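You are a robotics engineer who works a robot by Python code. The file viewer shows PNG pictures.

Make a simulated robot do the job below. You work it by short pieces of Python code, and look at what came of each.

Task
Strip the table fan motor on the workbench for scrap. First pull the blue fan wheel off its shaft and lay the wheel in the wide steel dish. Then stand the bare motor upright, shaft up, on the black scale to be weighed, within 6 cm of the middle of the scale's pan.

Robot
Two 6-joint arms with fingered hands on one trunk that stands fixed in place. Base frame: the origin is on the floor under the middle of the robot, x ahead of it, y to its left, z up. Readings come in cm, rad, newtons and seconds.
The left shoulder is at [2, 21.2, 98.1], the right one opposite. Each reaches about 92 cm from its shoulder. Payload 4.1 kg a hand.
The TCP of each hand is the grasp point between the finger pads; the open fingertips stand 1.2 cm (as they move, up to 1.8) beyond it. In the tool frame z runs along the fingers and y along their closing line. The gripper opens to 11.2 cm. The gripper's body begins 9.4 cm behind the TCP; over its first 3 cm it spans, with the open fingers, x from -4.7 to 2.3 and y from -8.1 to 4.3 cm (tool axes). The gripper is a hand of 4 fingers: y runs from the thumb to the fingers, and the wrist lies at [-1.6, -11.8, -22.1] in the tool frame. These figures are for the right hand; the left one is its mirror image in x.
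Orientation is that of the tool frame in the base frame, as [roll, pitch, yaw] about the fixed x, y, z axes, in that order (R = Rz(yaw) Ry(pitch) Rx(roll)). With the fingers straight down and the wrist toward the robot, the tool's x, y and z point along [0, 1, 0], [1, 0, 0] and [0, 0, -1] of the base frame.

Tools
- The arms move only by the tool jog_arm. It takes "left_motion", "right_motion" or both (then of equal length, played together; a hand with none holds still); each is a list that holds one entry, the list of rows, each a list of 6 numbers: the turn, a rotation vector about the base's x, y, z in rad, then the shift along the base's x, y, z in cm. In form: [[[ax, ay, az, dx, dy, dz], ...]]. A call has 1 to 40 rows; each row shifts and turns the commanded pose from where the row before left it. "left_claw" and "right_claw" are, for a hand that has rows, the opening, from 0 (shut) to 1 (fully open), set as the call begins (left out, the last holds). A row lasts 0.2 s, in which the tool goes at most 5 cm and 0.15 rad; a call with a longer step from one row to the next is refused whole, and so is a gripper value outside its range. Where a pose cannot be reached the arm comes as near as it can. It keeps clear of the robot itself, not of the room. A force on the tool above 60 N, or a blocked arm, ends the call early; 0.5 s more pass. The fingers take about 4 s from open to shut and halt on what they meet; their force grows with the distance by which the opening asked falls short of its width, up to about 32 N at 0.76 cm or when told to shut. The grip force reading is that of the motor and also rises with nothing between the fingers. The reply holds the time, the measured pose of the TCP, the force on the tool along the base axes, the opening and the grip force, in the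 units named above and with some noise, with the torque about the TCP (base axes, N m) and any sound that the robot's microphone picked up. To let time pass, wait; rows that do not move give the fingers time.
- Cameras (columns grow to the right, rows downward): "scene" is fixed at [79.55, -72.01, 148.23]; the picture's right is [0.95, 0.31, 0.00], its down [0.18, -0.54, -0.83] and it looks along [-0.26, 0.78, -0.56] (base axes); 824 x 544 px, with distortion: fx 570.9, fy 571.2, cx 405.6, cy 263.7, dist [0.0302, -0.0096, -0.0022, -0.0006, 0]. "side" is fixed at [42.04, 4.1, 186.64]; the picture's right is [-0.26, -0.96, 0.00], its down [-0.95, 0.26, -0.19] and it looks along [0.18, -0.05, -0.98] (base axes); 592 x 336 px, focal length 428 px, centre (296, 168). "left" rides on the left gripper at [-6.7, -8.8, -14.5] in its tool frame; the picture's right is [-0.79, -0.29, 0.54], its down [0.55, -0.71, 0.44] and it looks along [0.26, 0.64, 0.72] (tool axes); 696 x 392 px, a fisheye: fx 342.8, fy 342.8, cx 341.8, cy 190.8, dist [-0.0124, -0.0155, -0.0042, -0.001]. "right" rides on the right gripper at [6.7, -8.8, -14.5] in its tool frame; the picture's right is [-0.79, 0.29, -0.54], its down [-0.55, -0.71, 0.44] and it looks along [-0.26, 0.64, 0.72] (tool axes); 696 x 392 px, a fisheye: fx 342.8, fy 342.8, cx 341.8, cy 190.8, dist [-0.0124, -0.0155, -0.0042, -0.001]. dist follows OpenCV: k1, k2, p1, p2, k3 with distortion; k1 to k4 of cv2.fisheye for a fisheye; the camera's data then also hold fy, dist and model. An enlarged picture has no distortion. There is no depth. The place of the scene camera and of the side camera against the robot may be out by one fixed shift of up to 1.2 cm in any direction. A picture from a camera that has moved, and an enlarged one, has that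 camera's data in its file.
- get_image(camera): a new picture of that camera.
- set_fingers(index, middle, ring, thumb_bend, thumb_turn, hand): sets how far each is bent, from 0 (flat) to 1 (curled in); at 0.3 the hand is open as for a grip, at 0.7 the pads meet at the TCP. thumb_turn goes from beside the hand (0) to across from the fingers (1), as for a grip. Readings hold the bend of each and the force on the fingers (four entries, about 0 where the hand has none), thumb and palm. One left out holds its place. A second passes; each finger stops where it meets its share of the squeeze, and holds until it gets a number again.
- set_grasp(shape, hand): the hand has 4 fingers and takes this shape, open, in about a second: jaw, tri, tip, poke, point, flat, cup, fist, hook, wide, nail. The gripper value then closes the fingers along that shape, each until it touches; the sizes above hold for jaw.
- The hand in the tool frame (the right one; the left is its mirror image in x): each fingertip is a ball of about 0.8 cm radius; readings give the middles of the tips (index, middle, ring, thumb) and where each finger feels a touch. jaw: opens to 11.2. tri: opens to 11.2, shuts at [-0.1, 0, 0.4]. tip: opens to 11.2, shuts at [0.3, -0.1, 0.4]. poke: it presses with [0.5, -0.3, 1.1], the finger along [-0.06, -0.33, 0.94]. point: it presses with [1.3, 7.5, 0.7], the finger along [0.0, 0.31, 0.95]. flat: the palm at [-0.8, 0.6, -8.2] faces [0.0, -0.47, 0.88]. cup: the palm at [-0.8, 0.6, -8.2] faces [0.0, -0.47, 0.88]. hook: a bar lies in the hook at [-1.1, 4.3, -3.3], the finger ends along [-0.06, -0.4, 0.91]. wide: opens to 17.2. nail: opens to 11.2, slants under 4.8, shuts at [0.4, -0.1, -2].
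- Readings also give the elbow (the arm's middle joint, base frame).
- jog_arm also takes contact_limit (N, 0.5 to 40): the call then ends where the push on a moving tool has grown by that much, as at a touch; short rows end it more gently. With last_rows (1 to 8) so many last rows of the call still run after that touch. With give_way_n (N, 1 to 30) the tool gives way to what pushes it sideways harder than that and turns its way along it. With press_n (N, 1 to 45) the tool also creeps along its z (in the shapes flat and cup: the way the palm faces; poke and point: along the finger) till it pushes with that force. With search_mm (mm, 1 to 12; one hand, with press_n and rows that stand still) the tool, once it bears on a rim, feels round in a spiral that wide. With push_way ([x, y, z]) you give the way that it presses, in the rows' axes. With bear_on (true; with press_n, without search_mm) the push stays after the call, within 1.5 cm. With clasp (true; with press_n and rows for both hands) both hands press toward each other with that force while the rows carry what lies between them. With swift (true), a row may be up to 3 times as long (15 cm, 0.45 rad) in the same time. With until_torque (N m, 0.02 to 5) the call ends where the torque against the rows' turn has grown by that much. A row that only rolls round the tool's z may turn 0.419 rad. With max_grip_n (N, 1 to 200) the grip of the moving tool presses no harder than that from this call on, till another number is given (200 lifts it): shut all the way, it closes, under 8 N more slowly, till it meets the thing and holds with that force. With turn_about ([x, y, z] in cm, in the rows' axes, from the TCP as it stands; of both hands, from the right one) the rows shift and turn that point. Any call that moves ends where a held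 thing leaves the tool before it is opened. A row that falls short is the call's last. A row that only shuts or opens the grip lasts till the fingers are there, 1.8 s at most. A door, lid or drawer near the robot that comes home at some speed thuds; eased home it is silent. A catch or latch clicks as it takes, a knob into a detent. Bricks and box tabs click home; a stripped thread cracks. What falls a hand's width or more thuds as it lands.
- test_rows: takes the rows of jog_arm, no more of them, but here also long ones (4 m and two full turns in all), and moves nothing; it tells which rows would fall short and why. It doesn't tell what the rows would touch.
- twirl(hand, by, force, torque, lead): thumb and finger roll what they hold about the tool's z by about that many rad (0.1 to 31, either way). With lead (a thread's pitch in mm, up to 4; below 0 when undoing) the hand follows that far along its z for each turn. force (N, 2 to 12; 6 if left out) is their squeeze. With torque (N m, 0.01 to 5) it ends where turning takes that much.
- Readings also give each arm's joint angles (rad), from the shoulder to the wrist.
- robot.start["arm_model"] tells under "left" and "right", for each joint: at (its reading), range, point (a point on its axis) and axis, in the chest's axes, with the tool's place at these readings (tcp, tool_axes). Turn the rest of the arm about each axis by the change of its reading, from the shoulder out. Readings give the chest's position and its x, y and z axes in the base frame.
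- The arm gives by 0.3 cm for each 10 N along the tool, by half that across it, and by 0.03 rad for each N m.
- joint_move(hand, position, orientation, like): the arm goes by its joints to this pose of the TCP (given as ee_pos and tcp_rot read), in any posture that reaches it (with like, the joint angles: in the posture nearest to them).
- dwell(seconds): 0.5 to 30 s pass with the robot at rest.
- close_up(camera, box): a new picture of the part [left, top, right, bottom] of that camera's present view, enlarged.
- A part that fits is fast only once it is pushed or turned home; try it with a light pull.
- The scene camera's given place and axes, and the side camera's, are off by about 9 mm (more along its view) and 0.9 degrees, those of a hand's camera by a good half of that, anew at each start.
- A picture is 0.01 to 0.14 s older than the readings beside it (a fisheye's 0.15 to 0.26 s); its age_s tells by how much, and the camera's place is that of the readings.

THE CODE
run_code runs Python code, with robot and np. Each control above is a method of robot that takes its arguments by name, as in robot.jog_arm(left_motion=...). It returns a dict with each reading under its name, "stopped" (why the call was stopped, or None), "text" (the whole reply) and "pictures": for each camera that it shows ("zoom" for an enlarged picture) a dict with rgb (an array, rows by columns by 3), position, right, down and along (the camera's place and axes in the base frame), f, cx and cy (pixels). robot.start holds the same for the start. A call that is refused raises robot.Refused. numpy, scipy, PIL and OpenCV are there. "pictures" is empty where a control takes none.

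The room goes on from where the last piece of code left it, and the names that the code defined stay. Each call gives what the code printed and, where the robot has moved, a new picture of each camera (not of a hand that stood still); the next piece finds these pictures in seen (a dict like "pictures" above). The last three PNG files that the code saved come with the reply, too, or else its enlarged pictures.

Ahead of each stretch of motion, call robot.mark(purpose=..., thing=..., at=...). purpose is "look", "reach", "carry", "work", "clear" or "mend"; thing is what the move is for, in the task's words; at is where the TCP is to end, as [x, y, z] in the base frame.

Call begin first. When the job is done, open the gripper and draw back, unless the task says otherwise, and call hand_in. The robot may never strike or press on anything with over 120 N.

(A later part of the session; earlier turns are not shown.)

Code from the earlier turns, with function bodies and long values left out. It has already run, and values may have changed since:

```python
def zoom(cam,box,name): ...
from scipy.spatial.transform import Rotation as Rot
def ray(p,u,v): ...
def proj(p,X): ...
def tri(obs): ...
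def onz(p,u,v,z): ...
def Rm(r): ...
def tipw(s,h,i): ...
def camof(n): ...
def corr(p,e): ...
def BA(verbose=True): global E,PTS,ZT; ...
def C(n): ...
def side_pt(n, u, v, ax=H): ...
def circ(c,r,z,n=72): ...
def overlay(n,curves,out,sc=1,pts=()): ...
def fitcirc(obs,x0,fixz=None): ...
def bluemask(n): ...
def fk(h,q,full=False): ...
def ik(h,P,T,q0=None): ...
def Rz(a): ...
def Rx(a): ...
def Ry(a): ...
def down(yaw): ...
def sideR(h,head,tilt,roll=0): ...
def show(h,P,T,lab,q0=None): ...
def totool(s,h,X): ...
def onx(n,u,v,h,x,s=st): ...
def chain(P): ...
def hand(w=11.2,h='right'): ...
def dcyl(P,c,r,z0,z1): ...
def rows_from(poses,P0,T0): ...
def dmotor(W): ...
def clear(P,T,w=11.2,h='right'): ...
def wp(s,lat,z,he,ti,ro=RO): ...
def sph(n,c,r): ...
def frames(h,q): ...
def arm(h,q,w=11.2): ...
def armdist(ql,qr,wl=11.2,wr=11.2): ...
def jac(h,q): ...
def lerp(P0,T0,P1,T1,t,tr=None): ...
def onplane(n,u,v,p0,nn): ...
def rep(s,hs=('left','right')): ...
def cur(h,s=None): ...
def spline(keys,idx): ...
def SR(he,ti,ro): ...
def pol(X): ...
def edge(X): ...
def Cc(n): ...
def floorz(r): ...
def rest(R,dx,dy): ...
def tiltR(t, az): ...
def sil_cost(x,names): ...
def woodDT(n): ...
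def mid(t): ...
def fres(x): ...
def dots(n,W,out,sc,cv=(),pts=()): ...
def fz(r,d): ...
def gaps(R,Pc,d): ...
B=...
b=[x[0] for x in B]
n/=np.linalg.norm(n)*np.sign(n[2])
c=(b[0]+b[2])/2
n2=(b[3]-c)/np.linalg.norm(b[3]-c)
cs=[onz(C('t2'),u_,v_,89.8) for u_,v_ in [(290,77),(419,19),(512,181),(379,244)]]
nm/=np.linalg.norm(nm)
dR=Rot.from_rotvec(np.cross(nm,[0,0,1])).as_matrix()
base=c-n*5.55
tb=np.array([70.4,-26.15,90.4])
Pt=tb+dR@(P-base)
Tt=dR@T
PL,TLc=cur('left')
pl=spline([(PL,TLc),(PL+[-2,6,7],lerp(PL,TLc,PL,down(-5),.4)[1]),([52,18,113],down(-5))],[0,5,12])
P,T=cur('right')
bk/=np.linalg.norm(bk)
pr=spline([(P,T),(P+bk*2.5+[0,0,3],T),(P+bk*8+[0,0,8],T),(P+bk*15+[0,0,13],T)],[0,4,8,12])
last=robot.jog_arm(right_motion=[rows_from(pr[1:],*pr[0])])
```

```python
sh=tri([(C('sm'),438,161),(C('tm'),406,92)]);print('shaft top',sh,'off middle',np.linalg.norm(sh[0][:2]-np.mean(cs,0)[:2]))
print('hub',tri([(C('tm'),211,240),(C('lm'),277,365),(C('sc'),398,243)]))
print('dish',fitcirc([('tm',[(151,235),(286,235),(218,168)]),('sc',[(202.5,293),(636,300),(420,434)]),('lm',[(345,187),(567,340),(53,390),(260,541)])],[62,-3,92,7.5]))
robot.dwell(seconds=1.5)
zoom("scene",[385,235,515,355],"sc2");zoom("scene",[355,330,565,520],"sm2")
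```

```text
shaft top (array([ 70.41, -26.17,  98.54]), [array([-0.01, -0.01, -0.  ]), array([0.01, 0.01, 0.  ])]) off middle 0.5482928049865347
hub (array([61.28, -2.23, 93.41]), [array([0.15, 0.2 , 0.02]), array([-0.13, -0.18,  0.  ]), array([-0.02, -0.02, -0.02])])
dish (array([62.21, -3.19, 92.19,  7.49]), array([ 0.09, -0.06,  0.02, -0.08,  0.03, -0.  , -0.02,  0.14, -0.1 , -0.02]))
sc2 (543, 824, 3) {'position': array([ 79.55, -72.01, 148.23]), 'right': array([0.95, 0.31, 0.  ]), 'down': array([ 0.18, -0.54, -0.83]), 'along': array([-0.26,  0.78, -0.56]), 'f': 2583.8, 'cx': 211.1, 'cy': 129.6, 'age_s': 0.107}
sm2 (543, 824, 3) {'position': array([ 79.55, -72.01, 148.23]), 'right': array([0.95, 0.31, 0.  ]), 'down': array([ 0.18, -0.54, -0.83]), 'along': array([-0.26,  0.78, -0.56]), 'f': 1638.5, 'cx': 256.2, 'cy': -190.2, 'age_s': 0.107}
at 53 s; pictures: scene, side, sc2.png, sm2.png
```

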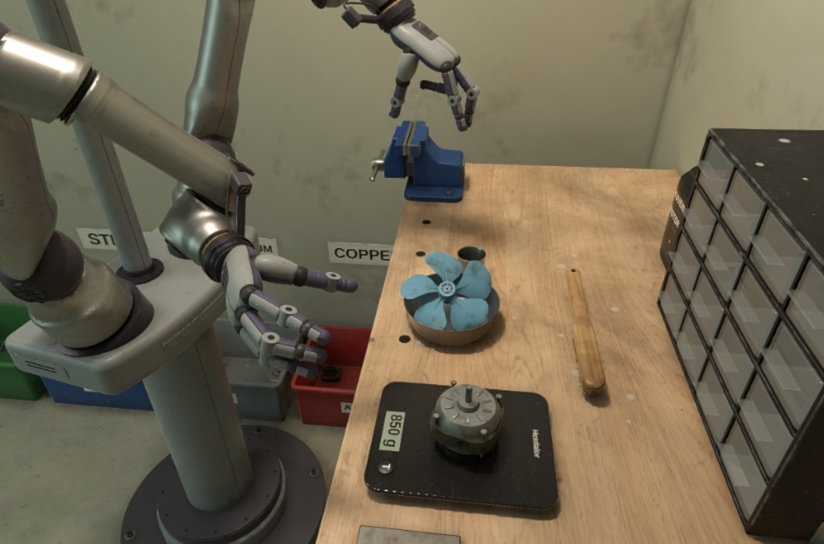

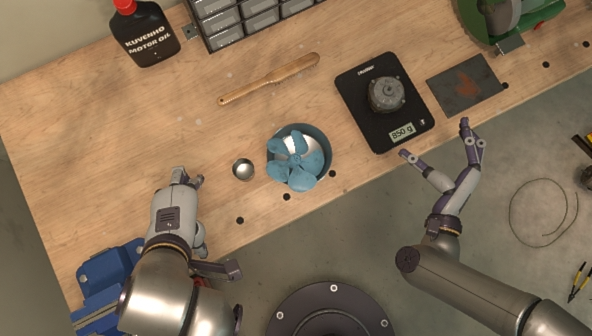

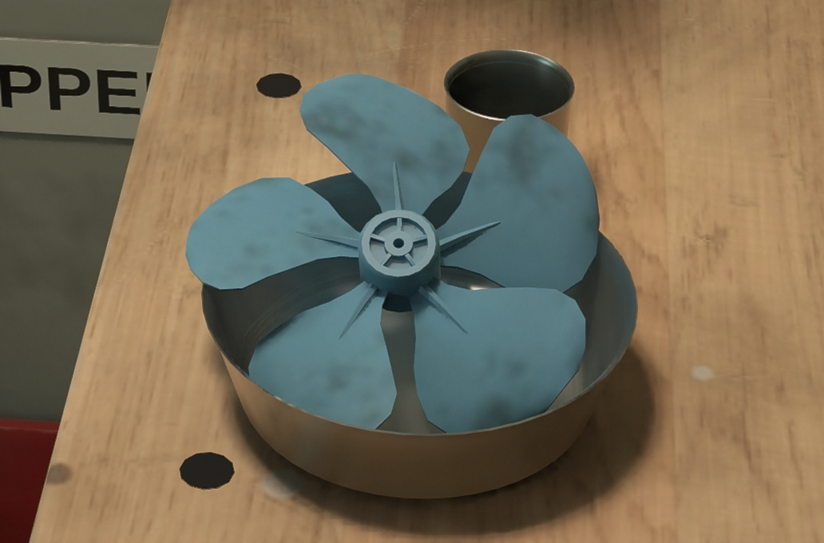

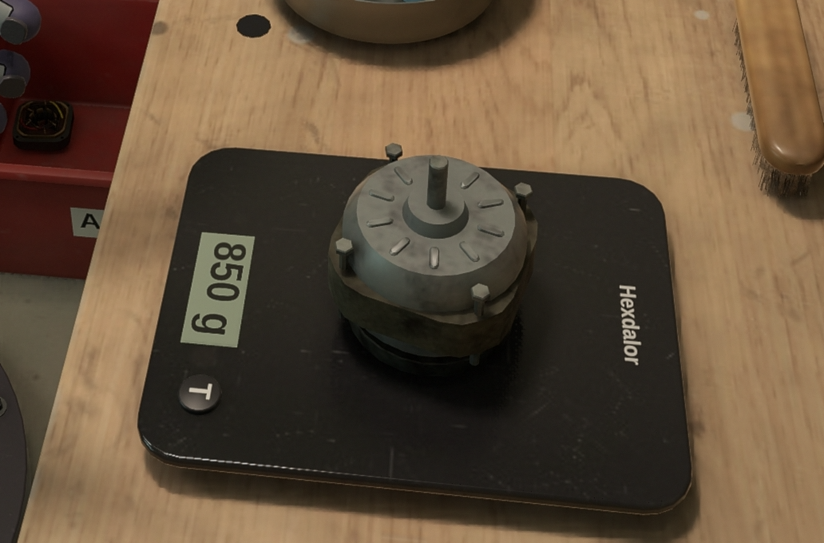

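Request:
hand_in()

```text
Handed in.
```

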